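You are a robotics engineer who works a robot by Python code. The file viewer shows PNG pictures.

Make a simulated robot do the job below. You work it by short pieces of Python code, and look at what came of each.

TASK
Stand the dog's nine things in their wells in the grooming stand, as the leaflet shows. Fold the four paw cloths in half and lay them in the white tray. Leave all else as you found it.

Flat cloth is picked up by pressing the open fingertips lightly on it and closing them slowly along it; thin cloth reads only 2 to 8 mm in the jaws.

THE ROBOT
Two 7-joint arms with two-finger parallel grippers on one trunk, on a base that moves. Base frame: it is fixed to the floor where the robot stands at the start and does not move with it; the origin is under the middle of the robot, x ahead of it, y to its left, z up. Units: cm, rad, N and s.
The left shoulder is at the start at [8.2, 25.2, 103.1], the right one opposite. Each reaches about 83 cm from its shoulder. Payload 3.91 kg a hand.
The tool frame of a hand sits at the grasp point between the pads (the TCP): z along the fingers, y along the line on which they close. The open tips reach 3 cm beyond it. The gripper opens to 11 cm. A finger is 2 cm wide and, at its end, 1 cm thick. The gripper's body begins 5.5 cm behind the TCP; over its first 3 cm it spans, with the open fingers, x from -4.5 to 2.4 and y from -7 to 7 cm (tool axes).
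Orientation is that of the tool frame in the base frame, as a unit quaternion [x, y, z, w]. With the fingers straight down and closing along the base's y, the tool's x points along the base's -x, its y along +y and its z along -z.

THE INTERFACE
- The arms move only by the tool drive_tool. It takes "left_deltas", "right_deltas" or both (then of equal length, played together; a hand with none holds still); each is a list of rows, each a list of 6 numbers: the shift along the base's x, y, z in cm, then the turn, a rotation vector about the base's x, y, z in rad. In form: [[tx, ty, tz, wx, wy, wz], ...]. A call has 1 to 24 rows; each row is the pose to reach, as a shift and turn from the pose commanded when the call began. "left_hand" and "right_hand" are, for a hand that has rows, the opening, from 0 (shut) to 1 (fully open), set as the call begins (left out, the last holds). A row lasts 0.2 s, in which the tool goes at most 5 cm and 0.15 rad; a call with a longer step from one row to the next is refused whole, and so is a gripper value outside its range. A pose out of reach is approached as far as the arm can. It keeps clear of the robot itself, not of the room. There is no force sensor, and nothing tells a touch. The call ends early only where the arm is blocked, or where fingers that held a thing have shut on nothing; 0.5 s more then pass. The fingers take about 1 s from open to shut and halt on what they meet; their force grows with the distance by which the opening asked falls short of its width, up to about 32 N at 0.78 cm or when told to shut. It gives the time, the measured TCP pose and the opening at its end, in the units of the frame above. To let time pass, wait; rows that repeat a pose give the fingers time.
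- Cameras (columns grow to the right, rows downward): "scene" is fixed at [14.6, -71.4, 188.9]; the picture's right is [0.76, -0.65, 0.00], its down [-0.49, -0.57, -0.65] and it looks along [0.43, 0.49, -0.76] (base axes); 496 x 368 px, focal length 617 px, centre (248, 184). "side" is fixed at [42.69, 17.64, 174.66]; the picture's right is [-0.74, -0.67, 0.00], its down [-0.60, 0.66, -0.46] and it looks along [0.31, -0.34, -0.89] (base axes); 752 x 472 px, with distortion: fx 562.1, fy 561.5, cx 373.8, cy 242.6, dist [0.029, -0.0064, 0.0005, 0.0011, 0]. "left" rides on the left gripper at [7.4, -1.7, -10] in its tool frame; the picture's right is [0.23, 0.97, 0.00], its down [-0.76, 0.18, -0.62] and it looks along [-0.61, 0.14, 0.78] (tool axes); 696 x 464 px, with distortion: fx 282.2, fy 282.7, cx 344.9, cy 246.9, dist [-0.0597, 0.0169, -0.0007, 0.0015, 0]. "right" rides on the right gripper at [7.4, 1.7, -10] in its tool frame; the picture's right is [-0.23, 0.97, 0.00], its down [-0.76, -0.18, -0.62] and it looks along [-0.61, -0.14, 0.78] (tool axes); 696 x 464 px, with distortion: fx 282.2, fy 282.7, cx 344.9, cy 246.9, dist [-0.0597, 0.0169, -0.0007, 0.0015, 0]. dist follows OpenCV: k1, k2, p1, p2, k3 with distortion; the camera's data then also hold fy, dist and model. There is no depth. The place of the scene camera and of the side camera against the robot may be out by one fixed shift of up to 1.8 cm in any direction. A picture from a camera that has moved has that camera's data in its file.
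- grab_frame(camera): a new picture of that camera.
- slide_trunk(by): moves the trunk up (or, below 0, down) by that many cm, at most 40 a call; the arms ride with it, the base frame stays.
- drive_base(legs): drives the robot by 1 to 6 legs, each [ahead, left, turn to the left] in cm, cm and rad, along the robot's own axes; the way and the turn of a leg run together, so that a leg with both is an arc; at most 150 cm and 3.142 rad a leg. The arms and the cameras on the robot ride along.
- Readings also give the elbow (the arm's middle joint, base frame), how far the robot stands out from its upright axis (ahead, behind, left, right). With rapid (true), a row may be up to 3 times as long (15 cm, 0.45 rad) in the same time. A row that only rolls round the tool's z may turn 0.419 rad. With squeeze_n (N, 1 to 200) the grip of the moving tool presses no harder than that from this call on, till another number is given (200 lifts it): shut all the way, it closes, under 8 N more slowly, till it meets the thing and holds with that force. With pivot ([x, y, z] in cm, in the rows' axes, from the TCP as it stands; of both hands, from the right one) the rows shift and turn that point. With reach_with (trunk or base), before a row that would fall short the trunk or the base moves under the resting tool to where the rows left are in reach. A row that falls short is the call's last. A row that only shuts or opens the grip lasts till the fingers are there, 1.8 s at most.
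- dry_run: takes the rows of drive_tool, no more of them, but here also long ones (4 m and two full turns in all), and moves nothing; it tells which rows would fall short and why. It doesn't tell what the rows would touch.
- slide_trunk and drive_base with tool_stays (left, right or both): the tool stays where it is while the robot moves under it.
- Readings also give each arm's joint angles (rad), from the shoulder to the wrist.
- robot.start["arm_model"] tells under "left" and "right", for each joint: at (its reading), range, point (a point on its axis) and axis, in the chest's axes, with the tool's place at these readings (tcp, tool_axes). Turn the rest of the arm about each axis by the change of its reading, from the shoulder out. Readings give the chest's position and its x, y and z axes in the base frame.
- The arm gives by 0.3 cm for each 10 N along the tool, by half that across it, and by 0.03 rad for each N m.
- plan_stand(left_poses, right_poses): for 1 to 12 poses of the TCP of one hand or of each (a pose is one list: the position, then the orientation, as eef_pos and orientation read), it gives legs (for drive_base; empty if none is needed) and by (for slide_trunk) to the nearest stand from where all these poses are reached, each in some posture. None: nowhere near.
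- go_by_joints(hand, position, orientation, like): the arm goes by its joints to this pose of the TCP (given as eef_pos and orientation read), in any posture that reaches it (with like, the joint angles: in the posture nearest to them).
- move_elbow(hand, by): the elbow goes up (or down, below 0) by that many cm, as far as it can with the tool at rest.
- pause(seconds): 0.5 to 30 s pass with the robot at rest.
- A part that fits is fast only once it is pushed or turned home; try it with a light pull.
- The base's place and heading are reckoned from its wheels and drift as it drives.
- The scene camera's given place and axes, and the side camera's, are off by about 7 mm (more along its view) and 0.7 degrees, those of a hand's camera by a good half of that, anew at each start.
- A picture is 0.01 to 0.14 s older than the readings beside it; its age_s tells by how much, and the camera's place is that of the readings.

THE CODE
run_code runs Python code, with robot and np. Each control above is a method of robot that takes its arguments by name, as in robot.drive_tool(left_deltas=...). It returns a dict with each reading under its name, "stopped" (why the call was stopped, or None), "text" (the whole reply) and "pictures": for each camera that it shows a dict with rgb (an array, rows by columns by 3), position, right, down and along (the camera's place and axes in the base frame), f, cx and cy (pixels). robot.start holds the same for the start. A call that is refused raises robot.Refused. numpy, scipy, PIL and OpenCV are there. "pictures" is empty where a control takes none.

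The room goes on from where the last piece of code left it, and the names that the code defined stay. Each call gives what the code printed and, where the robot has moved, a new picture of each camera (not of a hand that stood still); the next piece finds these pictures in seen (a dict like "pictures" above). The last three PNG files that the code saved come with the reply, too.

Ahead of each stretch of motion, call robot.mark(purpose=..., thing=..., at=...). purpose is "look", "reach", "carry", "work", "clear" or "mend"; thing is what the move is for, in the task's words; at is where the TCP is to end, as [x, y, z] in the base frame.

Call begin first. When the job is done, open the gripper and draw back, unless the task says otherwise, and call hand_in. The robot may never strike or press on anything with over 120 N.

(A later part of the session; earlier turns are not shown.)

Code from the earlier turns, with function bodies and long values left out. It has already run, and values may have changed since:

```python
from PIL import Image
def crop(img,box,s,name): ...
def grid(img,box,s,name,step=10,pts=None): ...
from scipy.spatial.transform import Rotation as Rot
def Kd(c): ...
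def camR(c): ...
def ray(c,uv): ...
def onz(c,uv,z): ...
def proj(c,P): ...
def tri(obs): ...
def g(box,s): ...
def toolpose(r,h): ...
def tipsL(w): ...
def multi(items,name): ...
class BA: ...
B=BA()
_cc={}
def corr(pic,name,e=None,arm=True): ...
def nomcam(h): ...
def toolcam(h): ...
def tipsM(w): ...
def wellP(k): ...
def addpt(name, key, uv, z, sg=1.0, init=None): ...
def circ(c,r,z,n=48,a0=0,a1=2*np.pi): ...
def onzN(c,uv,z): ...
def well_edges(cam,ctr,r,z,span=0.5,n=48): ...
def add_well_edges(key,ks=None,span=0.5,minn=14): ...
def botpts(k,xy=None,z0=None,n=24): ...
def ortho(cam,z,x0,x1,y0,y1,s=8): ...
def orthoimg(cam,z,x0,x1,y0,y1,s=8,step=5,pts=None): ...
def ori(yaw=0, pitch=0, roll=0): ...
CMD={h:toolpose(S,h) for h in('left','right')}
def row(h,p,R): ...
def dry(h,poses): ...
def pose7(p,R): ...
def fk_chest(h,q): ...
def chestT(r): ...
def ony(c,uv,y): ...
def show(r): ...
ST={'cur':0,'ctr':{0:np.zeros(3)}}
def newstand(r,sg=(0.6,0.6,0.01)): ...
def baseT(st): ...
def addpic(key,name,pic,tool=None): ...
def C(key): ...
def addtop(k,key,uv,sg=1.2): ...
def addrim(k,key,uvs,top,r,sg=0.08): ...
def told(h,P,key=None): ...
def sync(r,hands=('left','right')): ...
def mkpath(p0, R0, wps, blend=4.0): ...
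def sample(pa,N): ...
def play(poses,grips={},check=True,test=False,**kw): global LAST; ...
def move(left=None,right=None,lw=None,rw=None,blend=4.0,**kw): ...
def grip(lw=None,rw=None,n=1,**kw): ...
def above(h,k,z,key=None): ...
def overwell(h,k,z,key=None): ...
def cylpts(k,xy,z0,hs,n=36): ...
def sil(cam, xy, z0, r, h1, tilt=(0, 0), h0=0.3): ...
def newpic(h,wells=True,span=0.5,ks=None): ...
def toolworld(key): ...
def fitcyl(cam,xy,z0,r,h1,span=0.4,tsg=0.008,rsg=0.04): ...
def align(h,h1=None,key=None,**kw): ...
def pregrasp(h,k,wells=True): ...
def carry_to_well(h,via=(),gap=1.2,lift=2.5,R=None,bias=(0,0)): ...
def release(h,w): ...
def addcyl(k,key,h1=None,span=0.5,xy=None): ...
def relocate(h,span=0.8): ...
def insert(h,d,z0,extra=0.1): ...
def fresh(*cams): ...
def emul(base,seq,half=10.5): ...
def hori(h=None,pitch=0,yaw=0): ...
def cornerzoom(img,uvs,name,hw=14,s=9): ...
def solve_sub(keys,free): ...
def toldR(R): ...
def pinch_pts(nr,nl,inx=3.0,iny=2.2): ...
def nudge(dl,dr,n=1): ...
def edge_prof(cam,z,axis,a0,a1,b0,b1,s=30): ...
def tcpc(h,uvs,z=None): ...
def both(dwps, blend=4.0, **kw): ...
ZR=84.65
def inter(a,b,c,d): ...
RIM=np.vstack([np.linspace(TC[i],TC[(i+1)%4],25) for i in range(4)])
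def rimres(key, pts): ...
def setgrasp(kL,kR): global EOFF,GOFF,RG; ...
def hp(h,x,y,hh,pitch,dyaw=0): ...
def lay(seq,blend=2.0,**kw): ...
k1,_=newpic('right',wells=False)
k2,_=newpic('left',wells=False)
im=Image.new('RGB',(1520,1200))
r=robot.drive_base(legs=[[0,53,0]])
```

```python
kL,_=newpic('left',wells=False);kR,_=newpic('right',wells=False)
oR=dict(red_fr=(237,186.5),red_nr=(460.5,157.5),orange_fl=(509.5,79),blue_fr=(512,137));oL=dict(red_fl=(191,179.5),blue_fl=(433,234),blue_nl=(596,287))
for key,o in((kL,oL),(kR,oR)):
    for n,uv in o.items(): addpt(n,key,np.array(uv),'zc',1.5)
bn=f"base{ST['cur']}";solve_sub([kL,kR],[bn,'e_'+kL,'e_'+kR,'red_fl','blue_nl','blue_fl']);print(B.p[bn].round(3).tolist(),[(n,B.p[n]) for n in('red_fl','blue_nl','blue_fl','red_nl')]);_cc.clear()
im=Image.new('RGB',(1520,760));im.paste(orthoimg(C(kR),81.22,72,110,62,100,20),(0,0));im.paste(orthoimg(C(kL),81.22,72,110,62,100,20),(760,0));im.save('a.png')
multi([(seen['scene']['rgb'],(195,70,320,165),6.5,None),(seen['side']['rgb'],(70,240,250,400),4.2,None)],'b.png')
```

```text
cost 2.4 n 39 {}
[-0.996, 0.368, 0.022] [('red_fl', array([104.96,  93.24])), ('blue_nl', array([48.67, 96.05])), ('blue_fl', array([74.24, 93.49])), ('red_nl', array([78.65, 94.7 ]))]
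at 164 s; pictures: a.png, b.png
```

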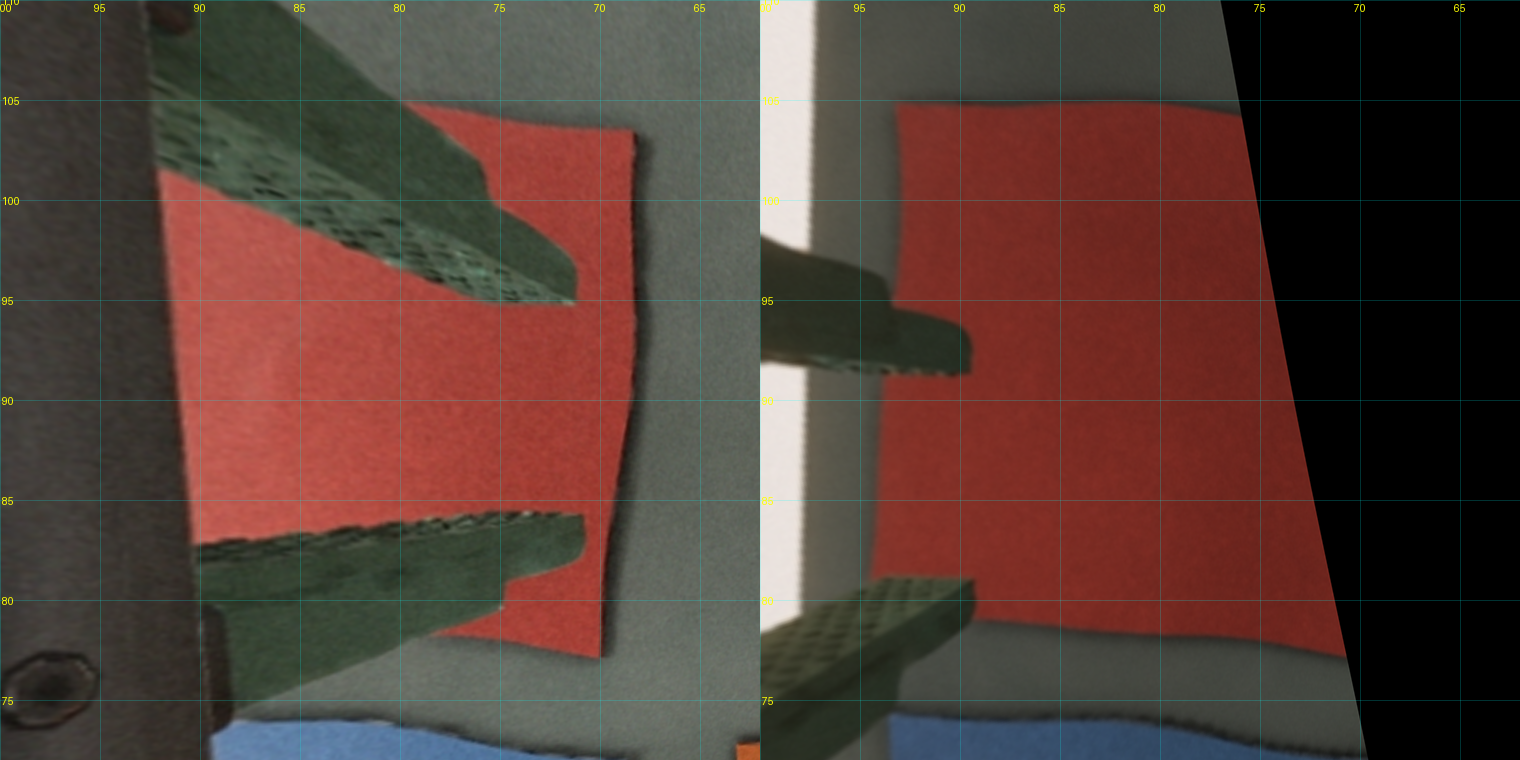

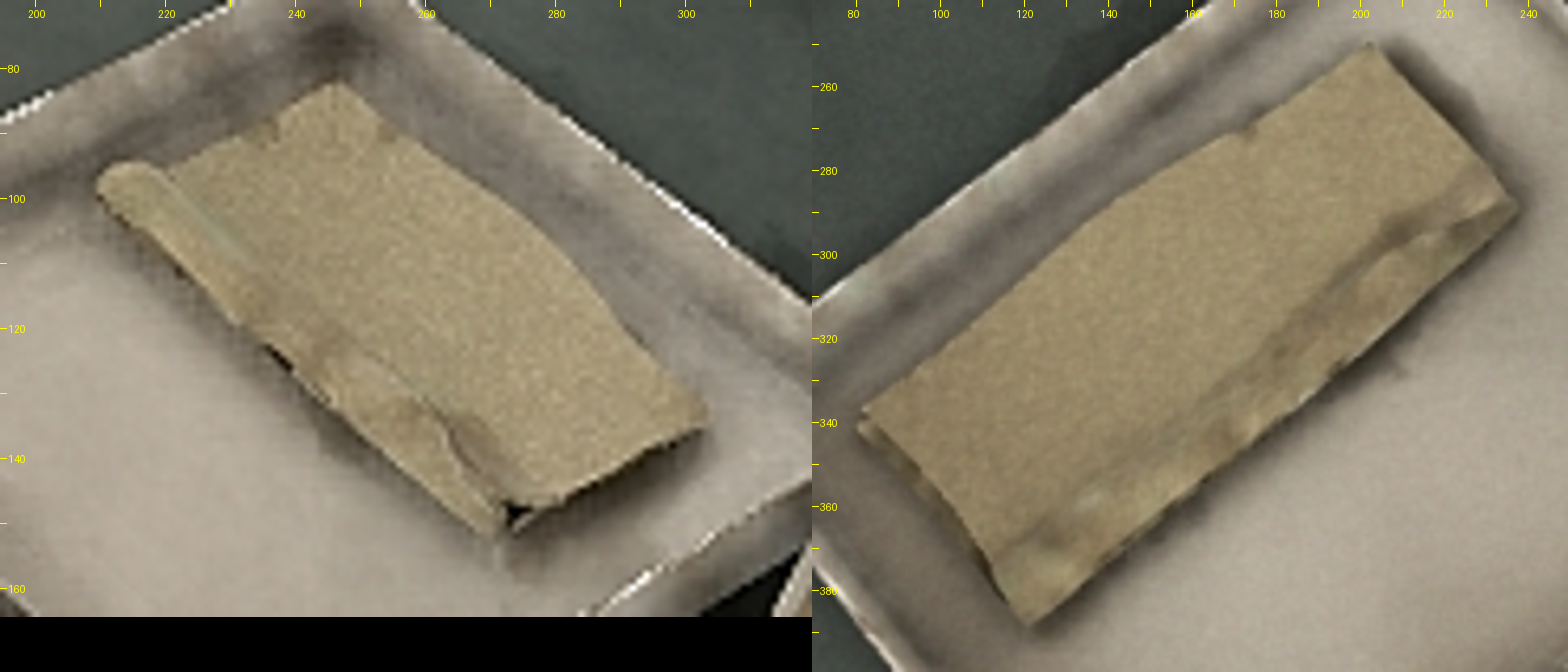

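```python
def goto_pinch(pr,pl,zr,zl,name,op=8):
    pr=np.array(pr,float);pl=np.array(pl,float);e=pl-pr;yw=np.degrees(np.arctan2(-e[0],e[1]));Rp=toldR(hori(yaw=yw))
    GR=told('right',np.r_[pr,84],kR);GL=told('left',np.r_[pl,84],kL);GR[2]=zr;GL[2]=zl
    robot.mark(purpose='reach',thing=name,at=GR.tolist())
    return move(right=[(GR+[0,0,7],Rp),(GR+[0,0,1.3],None,3),(GR,None,0.6)],left=[(GL+[0,0,7],Rp),(GL+[0,0,1.3],None,3),(GL,None,0.6)],blend=[4,0.3],lw=op,rw=op)
r=goto_pinch((90.45,71.0),(91.9,91.3),84.1,83.72,'red paw cloth')
```

```text
left t 165.9 at [93.31 89.69 83.95] err [0.03 0.02 0.23] [ 0.15 -0.33  0.06] w 8.03 q [1.918, 0.431, -1.651, 1.169, -1.634, 1.395, -0.897]
right t 165.9 at [91.41 69.33 84.35] err [-0.03  0.07  0.25] [ 0.07 -0.25 -0.18] w 7.99 q [1.866, 0.08, -1.552, 0.99, 1.412, -1.471, -0.572]
at 166 s; pictures: scene, right, left, side
```

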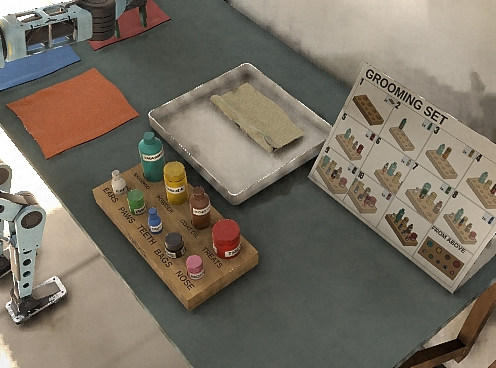

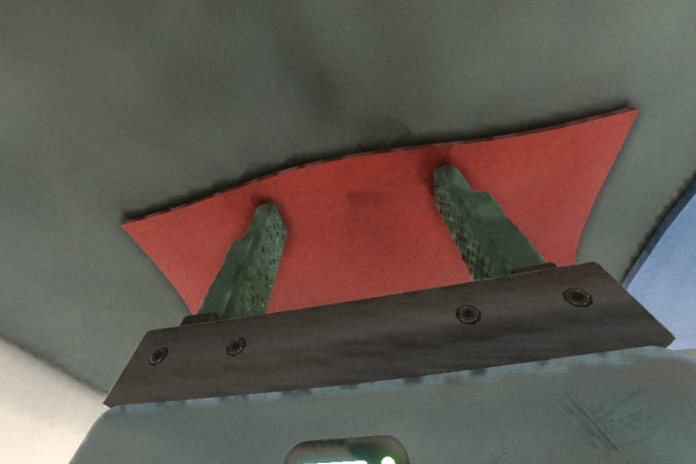

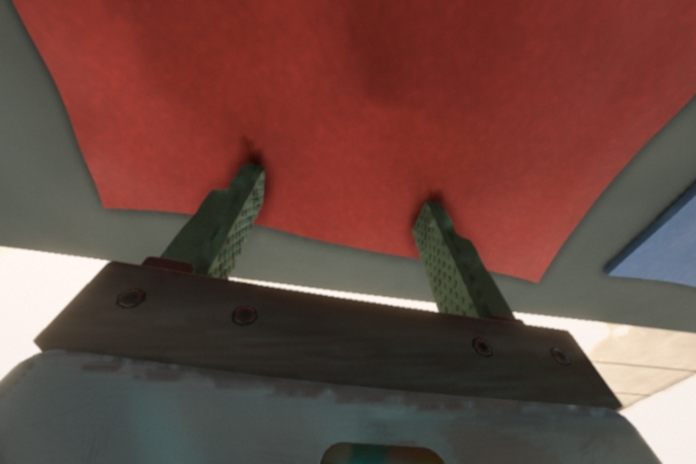

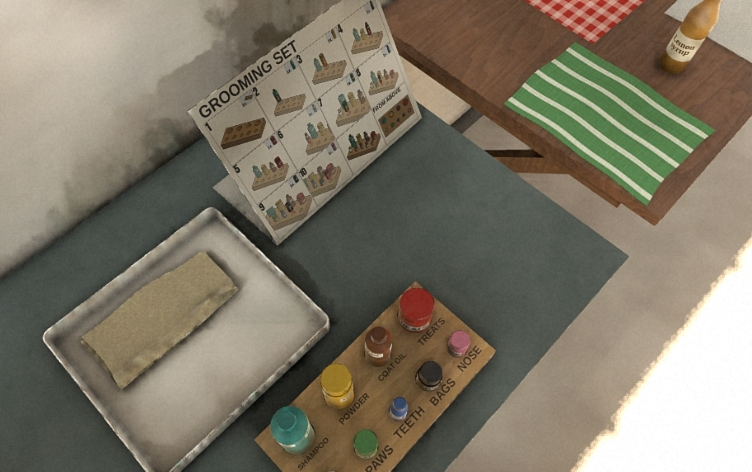

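```python
tcpc('right',[(121.5,225),(639,108.5)]);tcpc('left',[(104,207),(540,282)])
robot.mark(purpose='work',thing='red paw cloth',at=CMD['right'][0].tolist())
r=grip(lw=0,rw=0,squeeze_n=7.5)
```

```text
right tcp [90.42 71.09 84.3 ] pts [[103.83, 68.42], [77.26, 70.1]] mid-tcp [ 0.12 -1.83] len 26.62
left tcp [91.93 91.3  83.97] pts [[104.89, 93.49], [78.26, 95.05]] mid-tcp [-0.35  2.97] len 26.68
left t 172.0 at [93.29 89.65 83.93] err [ 0.01 -0.02  0.21] [ 0.08 -0.08 -0.1 ] w 0.97 q [1.916, 0.428, -1.649, 1.166, -1.634, 1.4, -0.902]
right t 172.0 at [91.44 69.32 84.32] err [0.   0.06 0.22] [-0.25 -0.23  0.06] w 1.13 q [1.864, 0.077, -1.545, 0.986, 1.403, -1.477, -0.578]
at 172 s; pictures: scene, right, left, side
```

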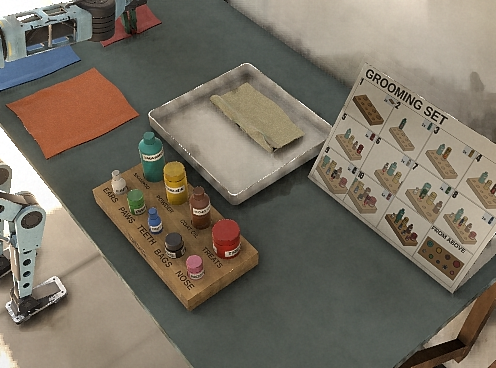

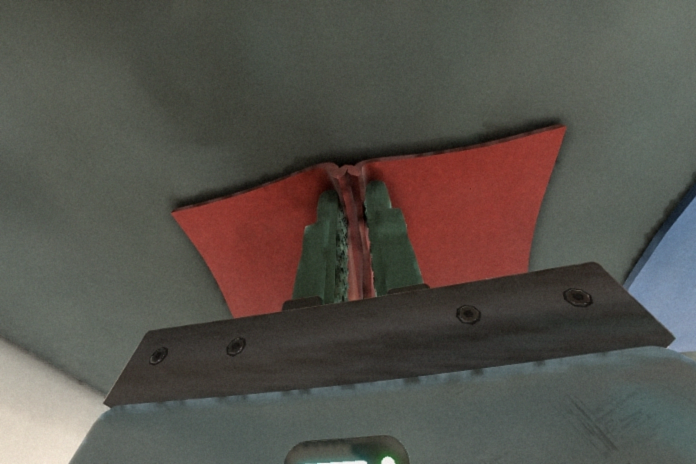

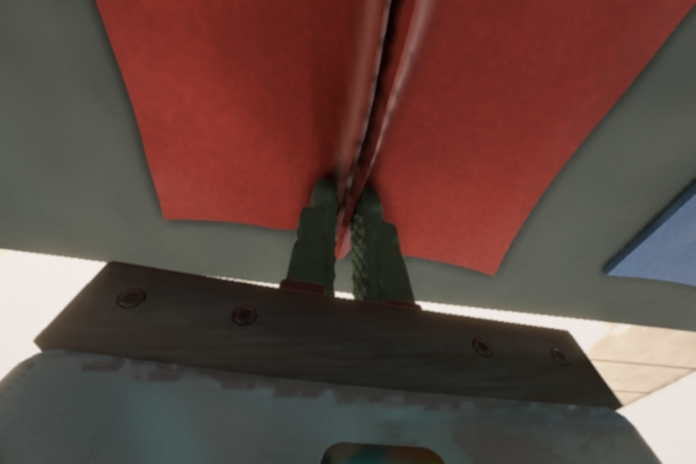

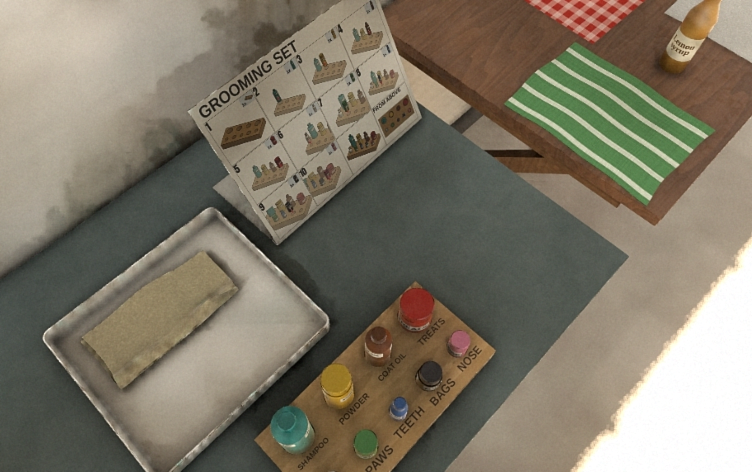

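```python
tcpc('right',[(171,213),(566,126)]);tcpc('left',[(164,219),(495,275)])
multi([(seen['right']['rgb'],(280,130,440,310),4.5,None),(seen['left']['rgb'],(280,60,460,310),3.6,None)],'a.png')
robot.mark(purpose='carry',thing='red paw cloth',at=[89,7,87])
r=both([((0,0,1),None,0.5),((0,-2,16),None,2.2)],squeeze_n=18,blend=0.3)
```

```text
right tcp [90.45 71.08 84.27] pts [[100.47, 68.67], [80.3, 69.92]] mid-tcp [-0.07 -1.78] len 20.2
left tcp [91.91 91.26 83.95] pts [[101.66, 93.64], [81.58, 94.88]] mid-tcp [-0.29  3.  ] len 20.11
left t 174.4 at [93.29 87.6  99.71] err [ 0.01 -0.07 -0.01] [0.08 0.08 0.06] w 0.76 q [2.166, 0.4, -1.58, 1.183, -1.489, 1.646, -0.862]
right t 174.4 at [ 91.44  67.23 100.12] err [ 0.   -0.03  0.02] [ 0.08 -0.08  0.06] w 0.77 q [2.107, 0.148, -1.449, 1.08, 1.555, -1.71, -0.56]
at 174 s; pictures: scene, right, left, side, a.png
```

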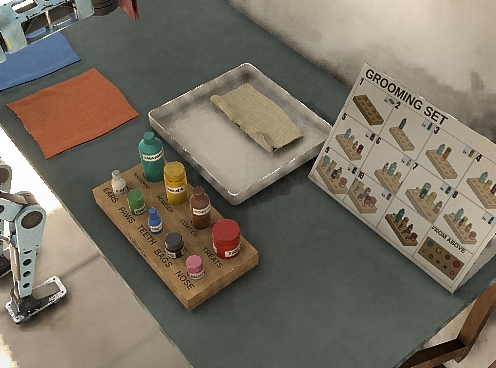

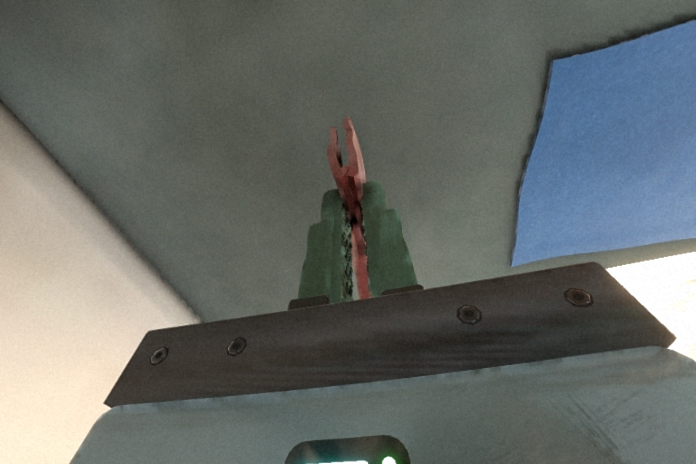

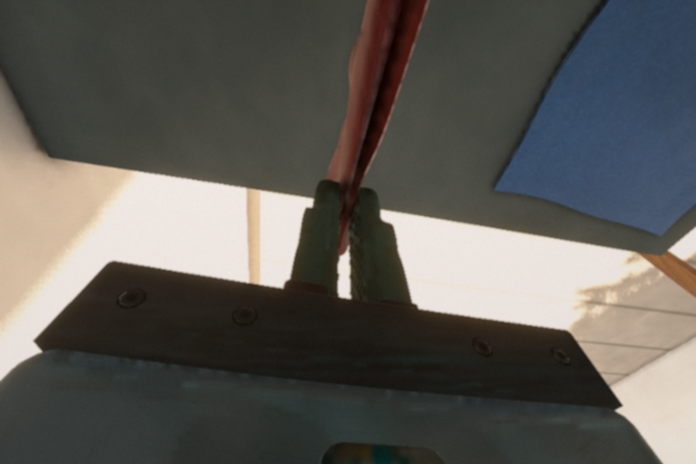

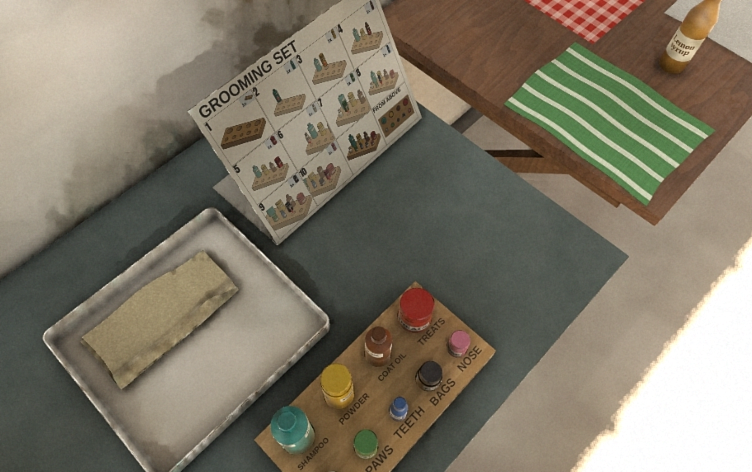

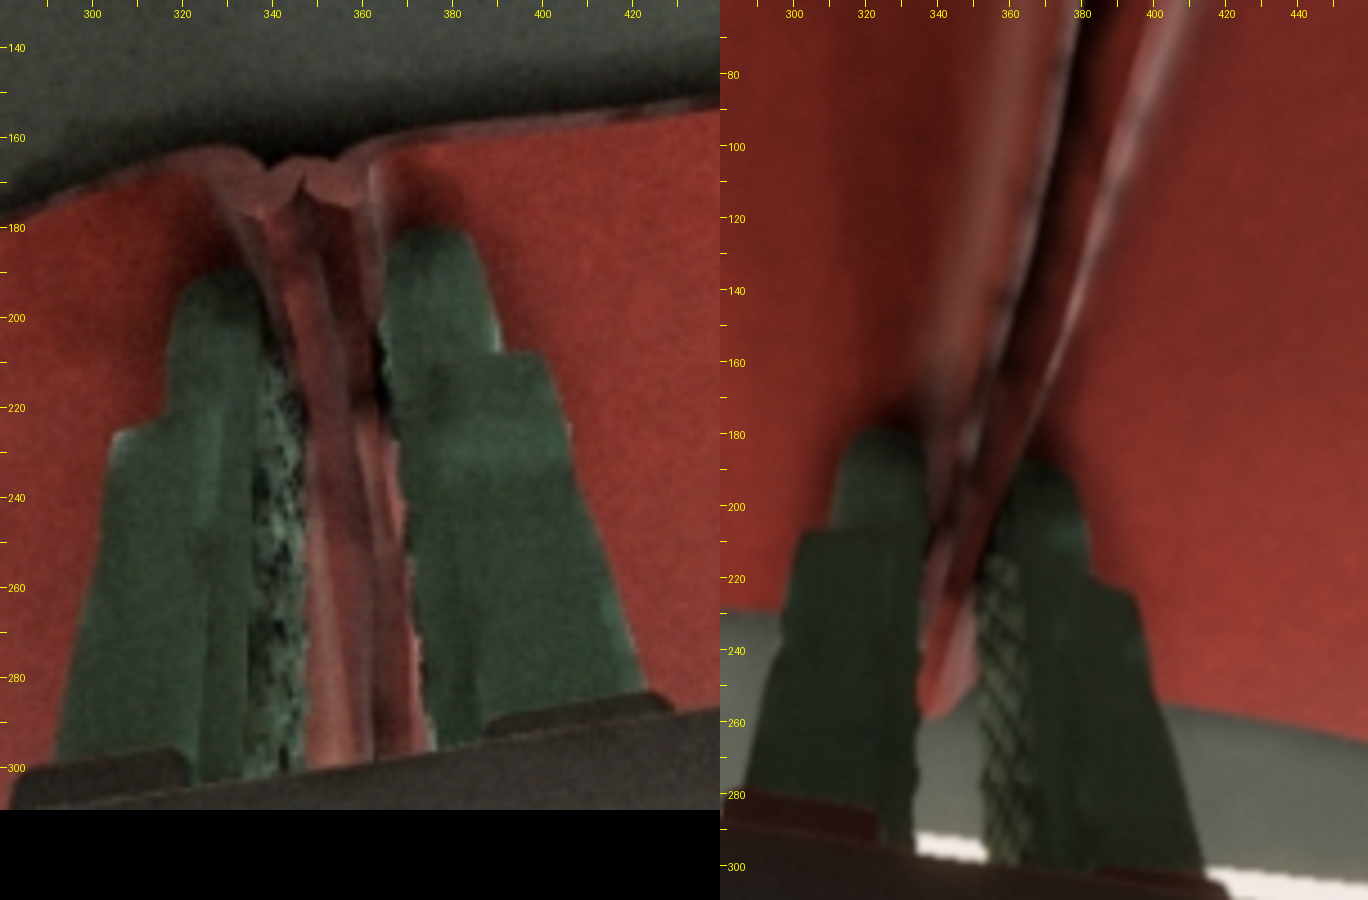

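```python
r=robot.drive_base(legs=[[0,-53,0]]);show(r);LAST=r;sync(r);newstand(r,(0.8,0.8,0.015))
```

```text
{'stopped': None, 't': 181.3, 'left_eef_pos': [92.61, 34.46, 99.77], 'left_orientation': [-0.672, 0.74, 0.002, 0.001], 'left_width': 0.76, 'left_joint angles': [2.168, 0.4, -1.58, 1.183, -1.489, 1.646, -0.862], 'right_eef_pos': [90.64, 14.12, 100.1], 'right_orientation': [-0.672, 0.741, 0.0, 0.001], 'right_width': 0.77, 'right_joint angles': [2.107, 0.148, -1.449, 1.079, 1.555, -1.709, -0.56], 'trunk travel left (down, up)': [-39.1, 12.3], 'robot x, y, heading': [30.38, 20.02, -0.014], 'stands out': [68.0, 29.0, 42.0, 34.0], 'chest position': [35.14, 19.66, 113.63]}
at 181 s; pictures: scene, right, left, side
```

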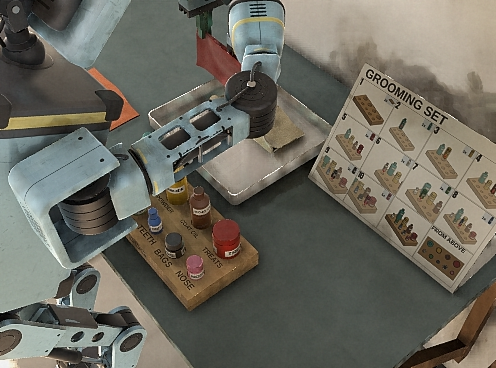

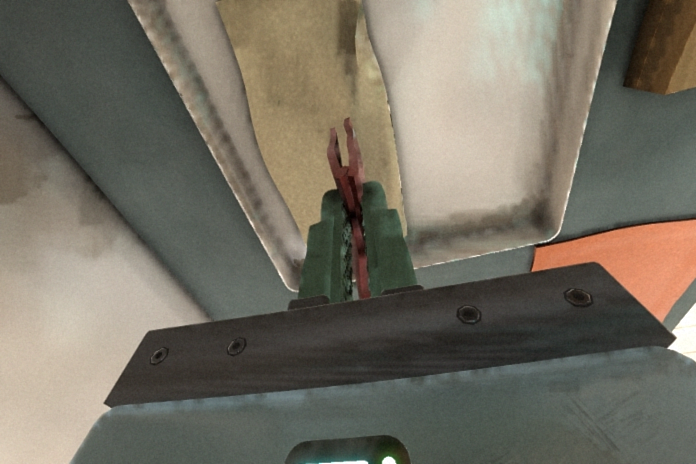

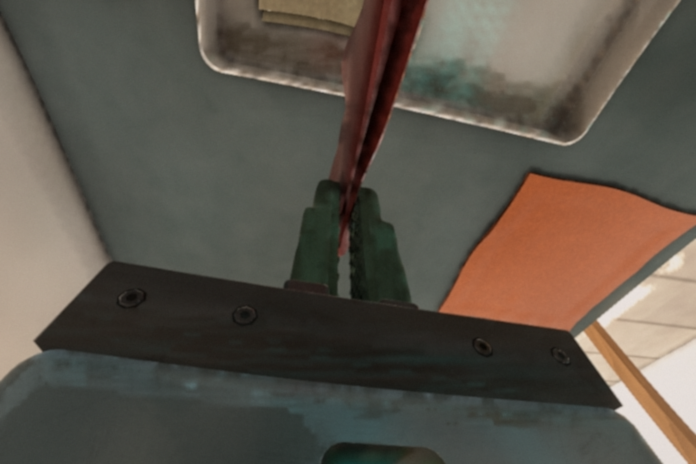

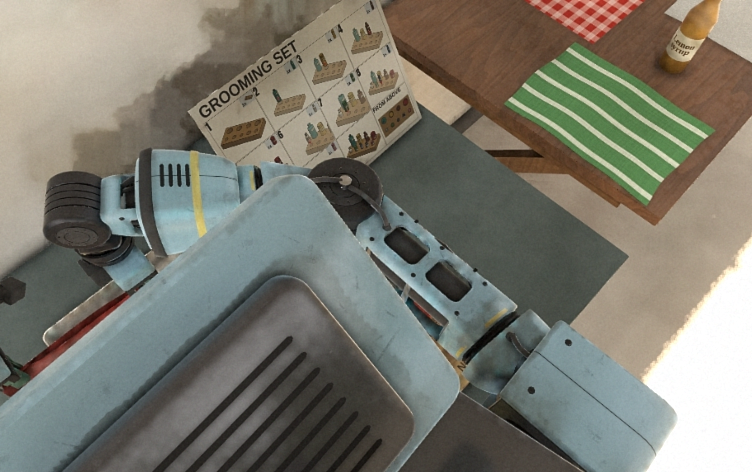

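```python
kL,_=newpic('left',wells=False);kR,_=newpic('right',wells=False)
addpt('orange_fr',kL,np.array((529,173)),'zc',1.5);addpt('orange_fr',kR,np.array((536,247)),'zc',1.5)
B.res['cflb@'+kR]=(lambda k=kR:(proj(C(k),np.r_[B.p['c_fl'],B.p['zt']])[0]-(624,86))/2)
rimres(kL,[(3,(260,80)),(3,(500,134)),(2,(640,57)),(0,(195,10))]);rimres(kR,[(0,(141,25)),(0,(262,243)),(2,(611,18)),(2,(569,208)),(3,(470,256))])
bn=f"base{ST['cur']}";solve_sub([kL,kR],[bn,'e_'+kL,'e_'+kR]);print(B.p[bn].round(3).tolist());_cc.clear()
im=Image.new('RGB',(1400,700));im.paste(orthoimg(C(kR),ZR,62,112,-5,45,14,pts=RIM),(0,0));im.paste(orthoimg(C(kL),ZR,62,112,-5,45,14,pts=RIM),(700,0));im.save('a.png')
setgrasp(kL,kR)
def straighten(target=-1.9):
    global RG,GOFF
    e=GOFF['left'];dy=target-np.degrees(np.arctan2(-e[0],e[1]));Rz=Rot.from_euler('z',dy,degrees=True)
    GOFF={h:Rz.apply(v) for h,v in GOFF.items()};RG={h:Rz*v for h,v in RG.items()};print('turn',dy)
straighten()
seqA=[(97,17.2,15.6,22,2.5),(101,17.2,12.6,33,1.5)]
seqB=[(100.6,17.2,11.3,35,0.9),(98.8,17.2,9.9,35,1.0),(96.2,17.2,7.9,35,1.1),(93.4,17.2,5.6,35,1.1),(90.8,17.2,4.0,35,1.0)]
lay(seqA+seqB,test=True)
```

```text
cost 6.0 n 30 {}
[-0.285, 0.744, 0.021]
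mid [91.24 26.28 99.8 ] half [ 0.8  10.05 -0.11]
turn 2.6412541419751077
24 rows: every row is in reach
at 181 s; pictures: scene, side, a.png
```

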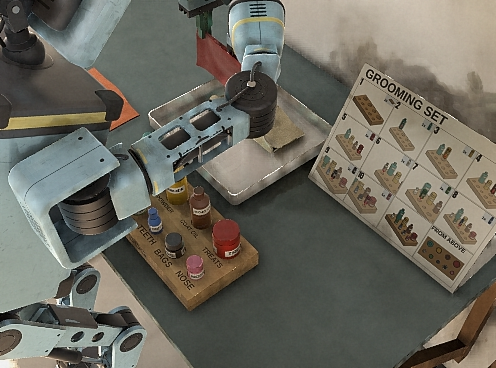

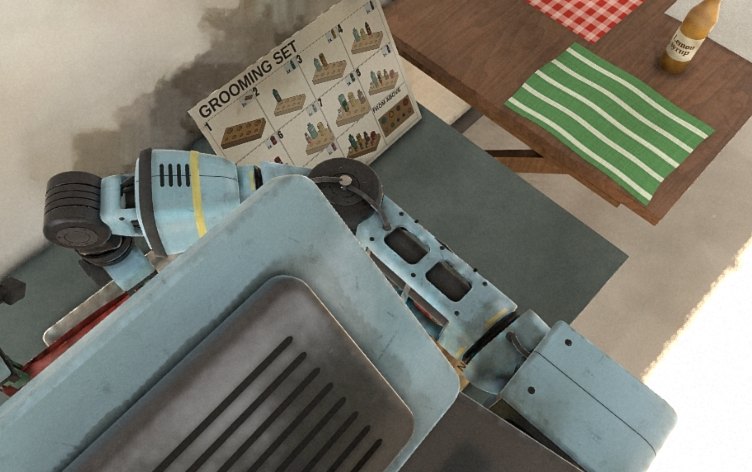

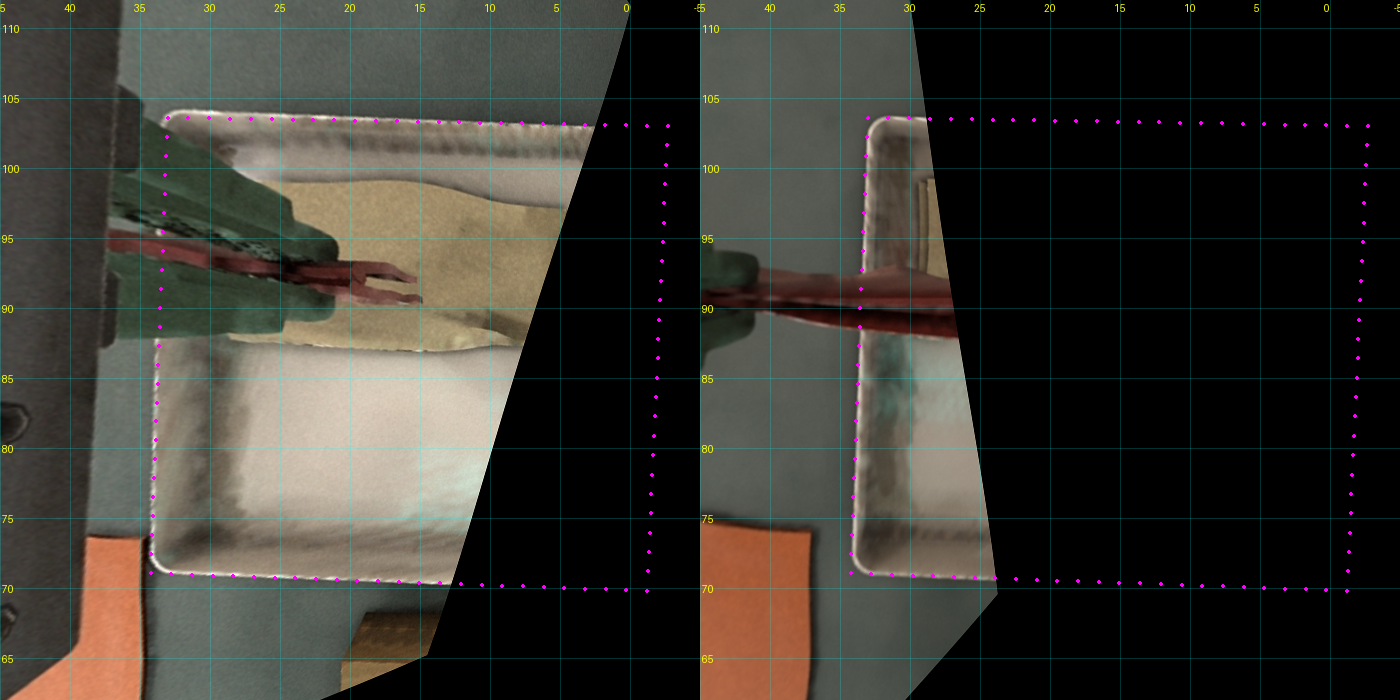

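```python
seqA=[(97.5,17.2,15.6,22,2.5),(101,17.2,12.6,33,1.3)]
seqB=[(101,17.2,11.0,35,0.8),(99.2,17.2,9.6,35,1.0),(96.6,17.2,7.7,35,1.1),(93.8,17.2,5.5,35,1.1),(91.5,17.2,3.9,35,1.0)]
r=lay(seqA+seqB,blend=[2,0.8,0.8,1.5,1.5,1.5])
fresh('left','right');multi([(seen['right']['rgb'],(240,90,440,310),4,None),(seen['left']['rgb'],(220,0,440,270),3.4,None)],'a.png')
```

```text
left t 186.5 at [90.46 25.49 87.62] err [-0.05  0.09  0.04] [-0.09 -0.16 -0.12] w 0.74 q [2.028, 0.372, -1.82, 1.676, -2.258, 1.229, -0.094]
right t 186.5 at [89.43  5.06 87.9 ] err [-0.03  0.07 -0.  ] [ 0.02  0.18 -0.04] w 0.76 q [1.897, 0.599, -1.646, 1.808, 0.808, -1.258, -0.18]
at 187 s; pictures: scene, right, left, side, a.png
```

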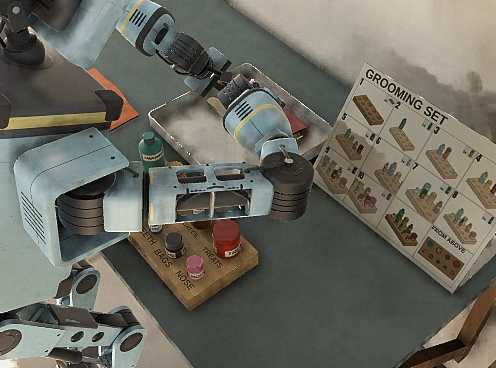

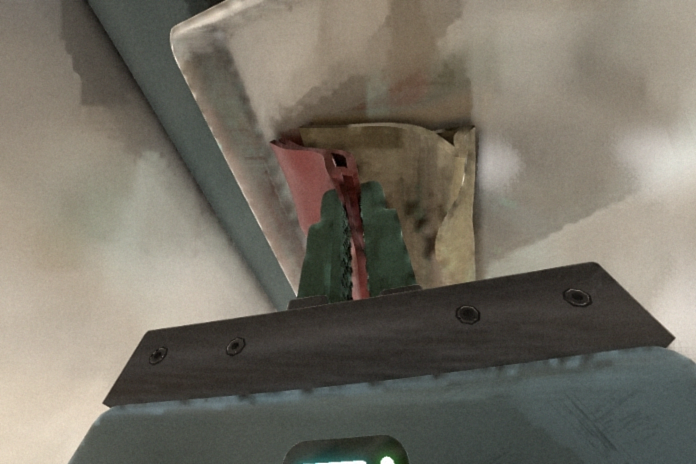

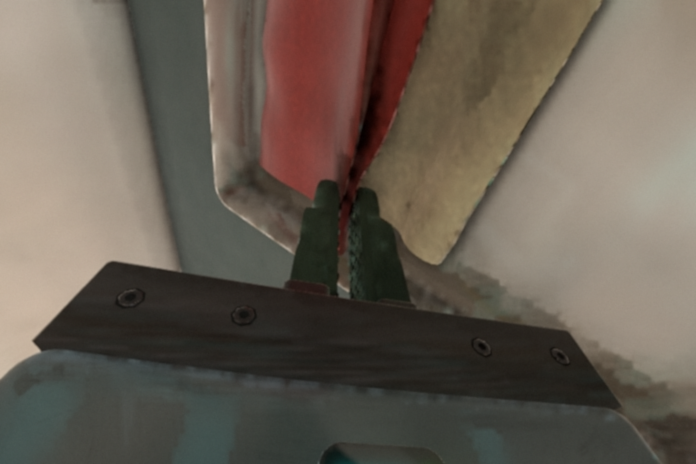

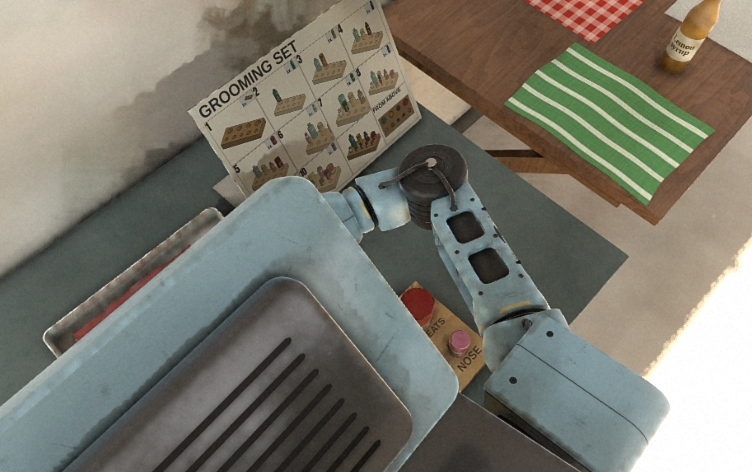

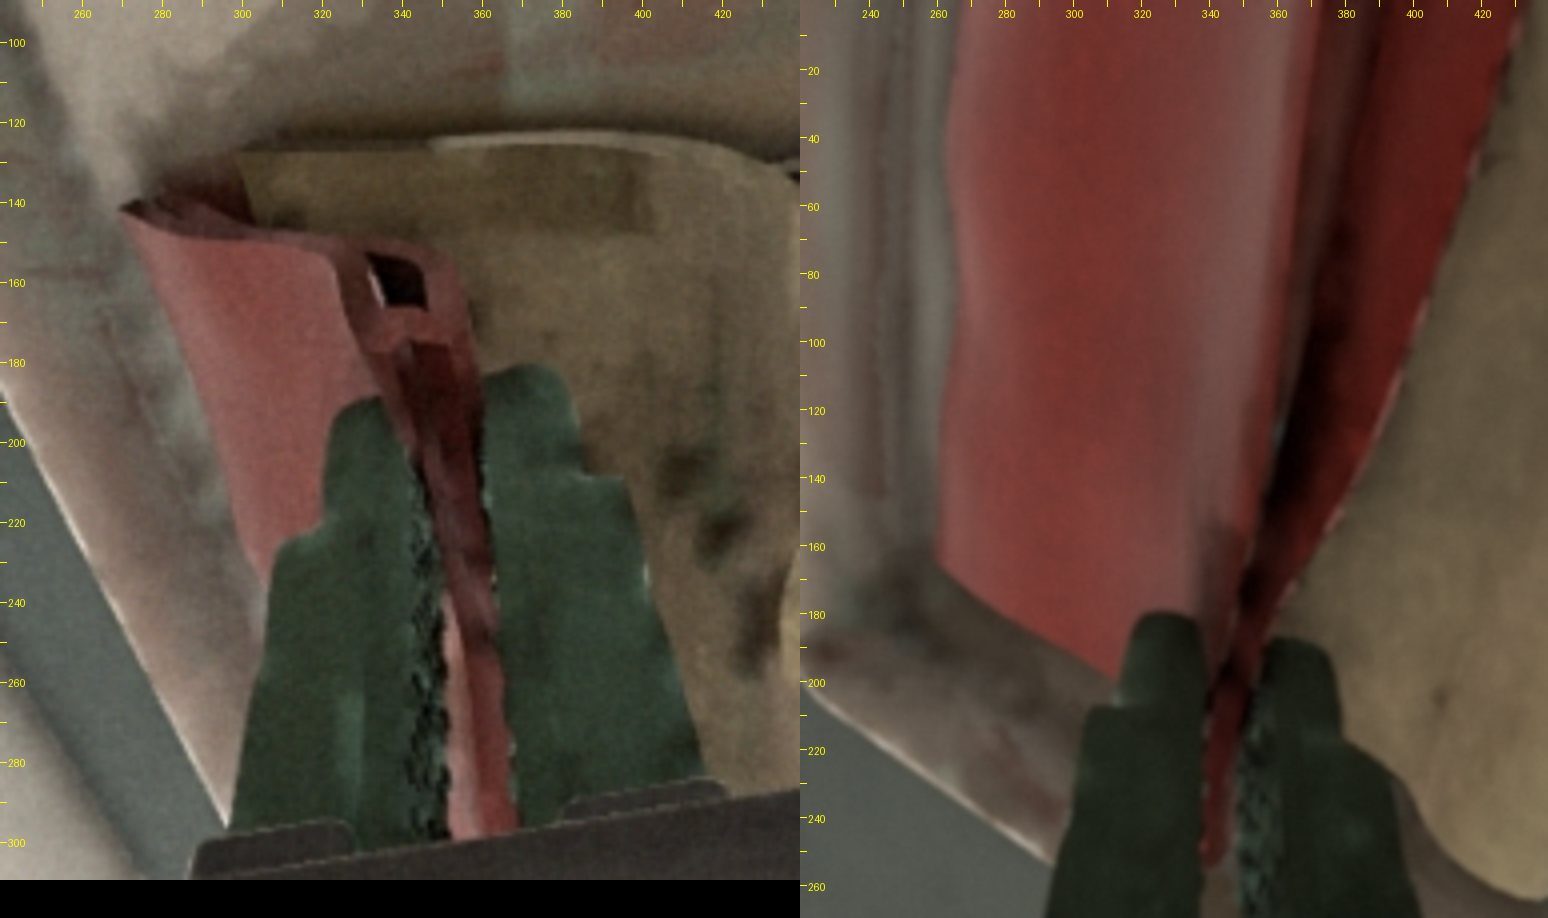

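```python
robot.mark(purpose='clear',thing='red paw cloth',at=[80,9,102])
r=grip(lw=3.4,rw=3.4)
r=lay([(87.5,17.2,6.8,35,1.5),(85.5,17.2,11,22,3),(82,19,18,0,3.5)],blend=2.5)
fresh('left','right')
k1,_=newpic('right',wells=False);k2,_=newpic('left',wells=False);_cc.clear()
im=Image.new('RGB',(912,1200));im.paste(orthoimg(C(k1),82.8,80,105,-3,35,24),(0,0));im.paste(orthoimg(C(k2),82.8,80,105,-3,35,24),(0,600));im.save('a.png')
```

```text
left t 187.3 at [90.47 25.5  87.6 ] err [-0.04  0.1   0.02] [-0.09 -0.16 -0.12] w 3.44 q [2.028, 0.372, -1.819, 1.674, -2.258, 1.229, -0.094]
right t 187.3 at [89.44  5.05 87.89] err [-0.02  0.06 -0.01] [ 0.02  0.18 -0.04] w 3.37 q [1.897, 0.597, -1.644, 1.806, 0.808, -1.258, -0.182]
left t 190.1 at [ 82.77  27.49 102.2 ] err [ 0.    0.1  -0.02] [-0.24 -0.08 -0.04] w 3.44 q [2.213, 0.412, -1.536, 1.581, -1.421, 1.667, -0.422]
right t 190.1 at [ 81.65   7.07 102.54] err [-0.07  0.09 -0.01] [-0.33 -0.16  0.19] w 3.37 q [2.136, 0.496, -1.419, 1.656, 1.658, -1.756, -0.367]
at 190 s; pictures: scene, right, left, side, a.png
```

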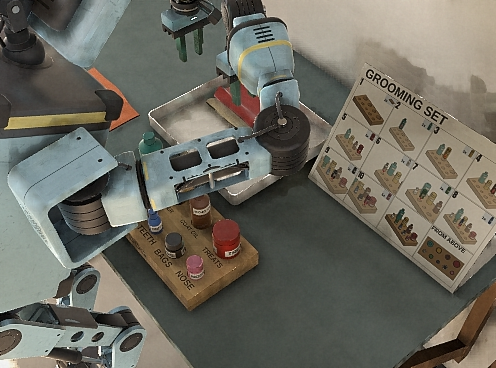

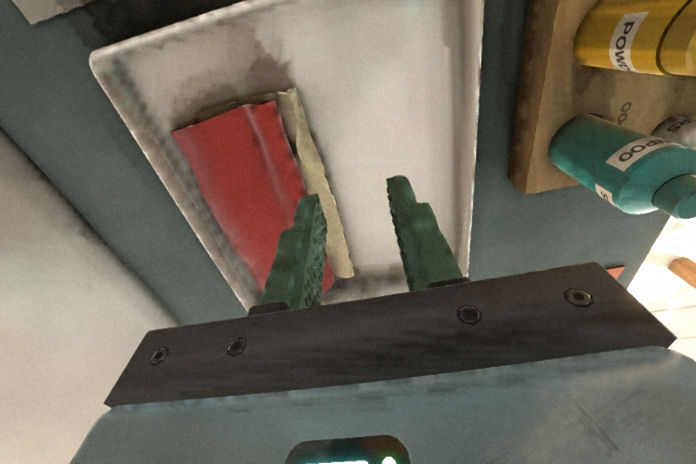

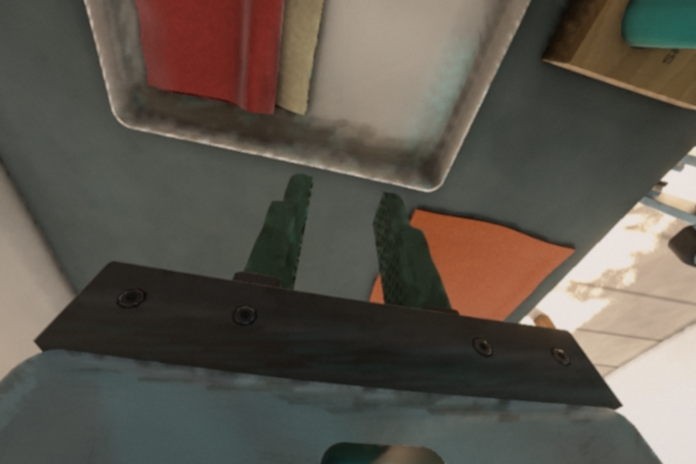

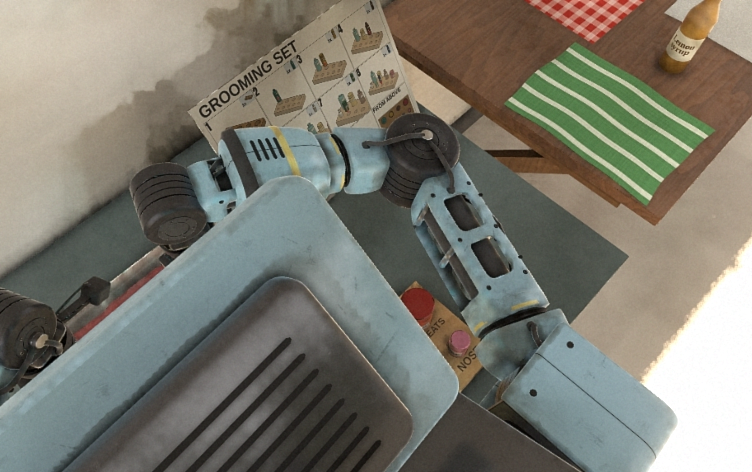

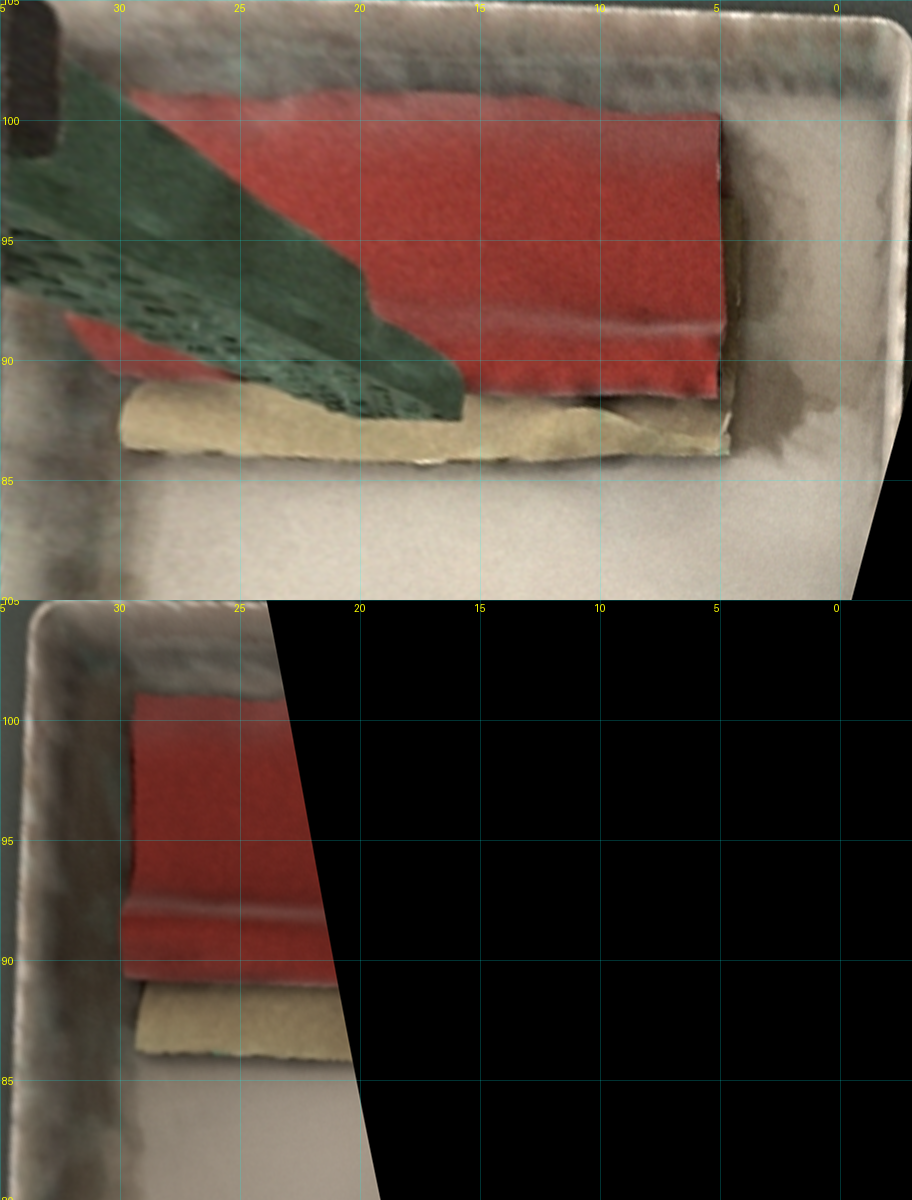

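```python
robot.mark(purpose='reach',thing='orange paw cloth',at=[58.5,41.2,84])
r=robot.drive_base(legs=[[-7,26,0]]);show(r);LAST=r;sync(r);newstand(r,(0.8,0.8,0.015))
```

```text
{'stopped': None, 't': 193.1, 'left_eef_pos': [76.2, 54.06, 102.24], 'left_orientation': [-0.69, 0.724, 0.0, 0.0], 'left_width': 3.44, 'left_joint angles': [2.213, 0.412, -1.536, 1.581, -1.422, 1.667, -0.422], 'right_eef_pos': [75.16, 33.59, 102.56], 'right_orientation': [-0.69, 0.724, -0.002, 0.001], 'right_width': 3.37, 'right_joint angles': [2.138, 0.496, -1.419, 1.656, 1.656, -1.756, -0.368], 'trunk travel left (down, up)': [-39.1, 12.4], 'robot x, y, heading': [23.65, 46.17, -0.012], 'stands out': [58.0, 29.0, 42.0, 45.0], 'chest position': [28.6, 46.25, 113.61]}
at 193 s; pictures: scene, right, left, side
```

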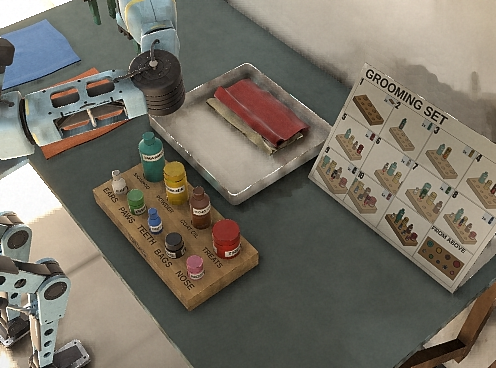

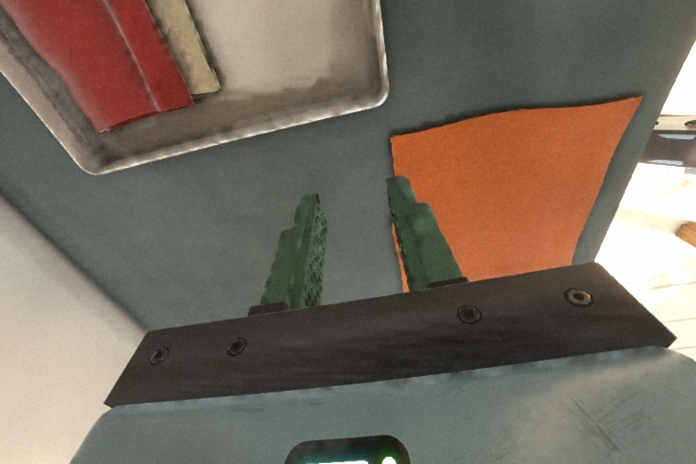

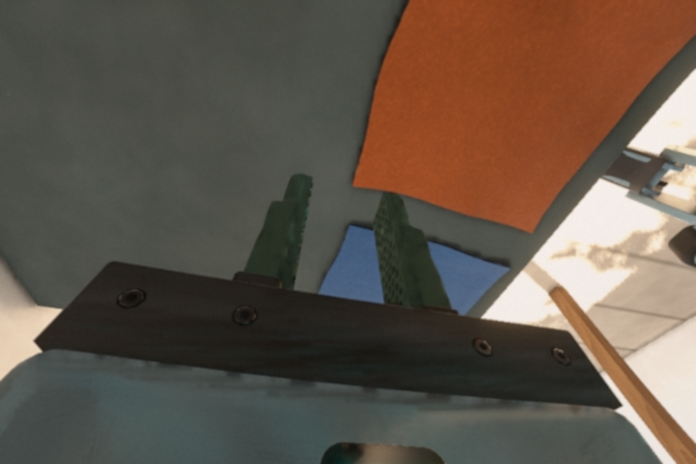

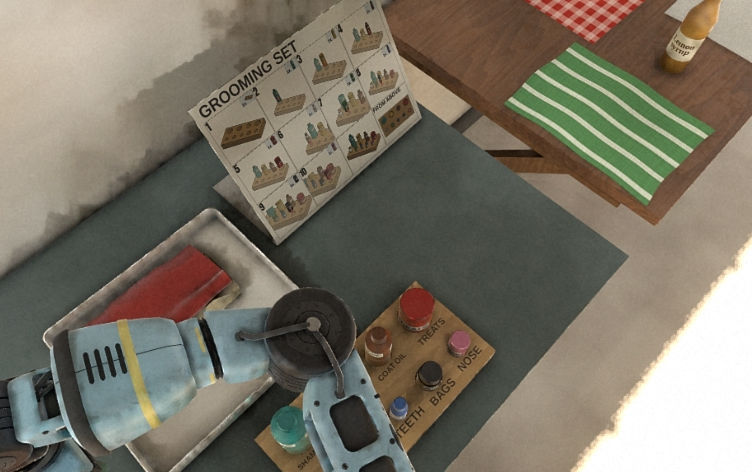

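```python
kL,_=newpic('left',wells=False);kR,_=newpic('right',wells=False)
oR=dict(orange_fr=(391,136.5),orange_nr=(641.5,96.5));oL=dict(orange_fl=(354,186),orange_nl=(532.5,233.5),blue_fr=(350,225),blue_nr=(511,266.5))
for key,o in((kL,oL),(kR,oR)):
    for n,uv in o.items(): addpt(n,key,np.array(uv),'zc',1.5)
bn=f"base{ST['cur']}";solve_sub([kL,kR],[bn,'e_'+kL,'e_'+kR,'orange_nr']);print(B.p[bn].round(3).tolist(),B.p['orange_nr']);_cc.clear()
im=Image.new('RGB',(1520,760));im.paste(orthoimg(C(kR),81.22,40,78,32,70,20),(0,0));im.paste(orthoimg(C(kL),81.22,40,78,32,70,20),(760,0));im.save('a.png')
multi([(seen['scene']['rgb'],(195,70,320,165),8,None),(seen['right']['rgb'],(60,0,240,150),3.3,None)],'b.png')
```

```text
cost 1.2 n 29 {}
[-0.478, 0.376, 0.027] [45.56 40.3 ]
at 193 s; pictures: a.png, b.png
```

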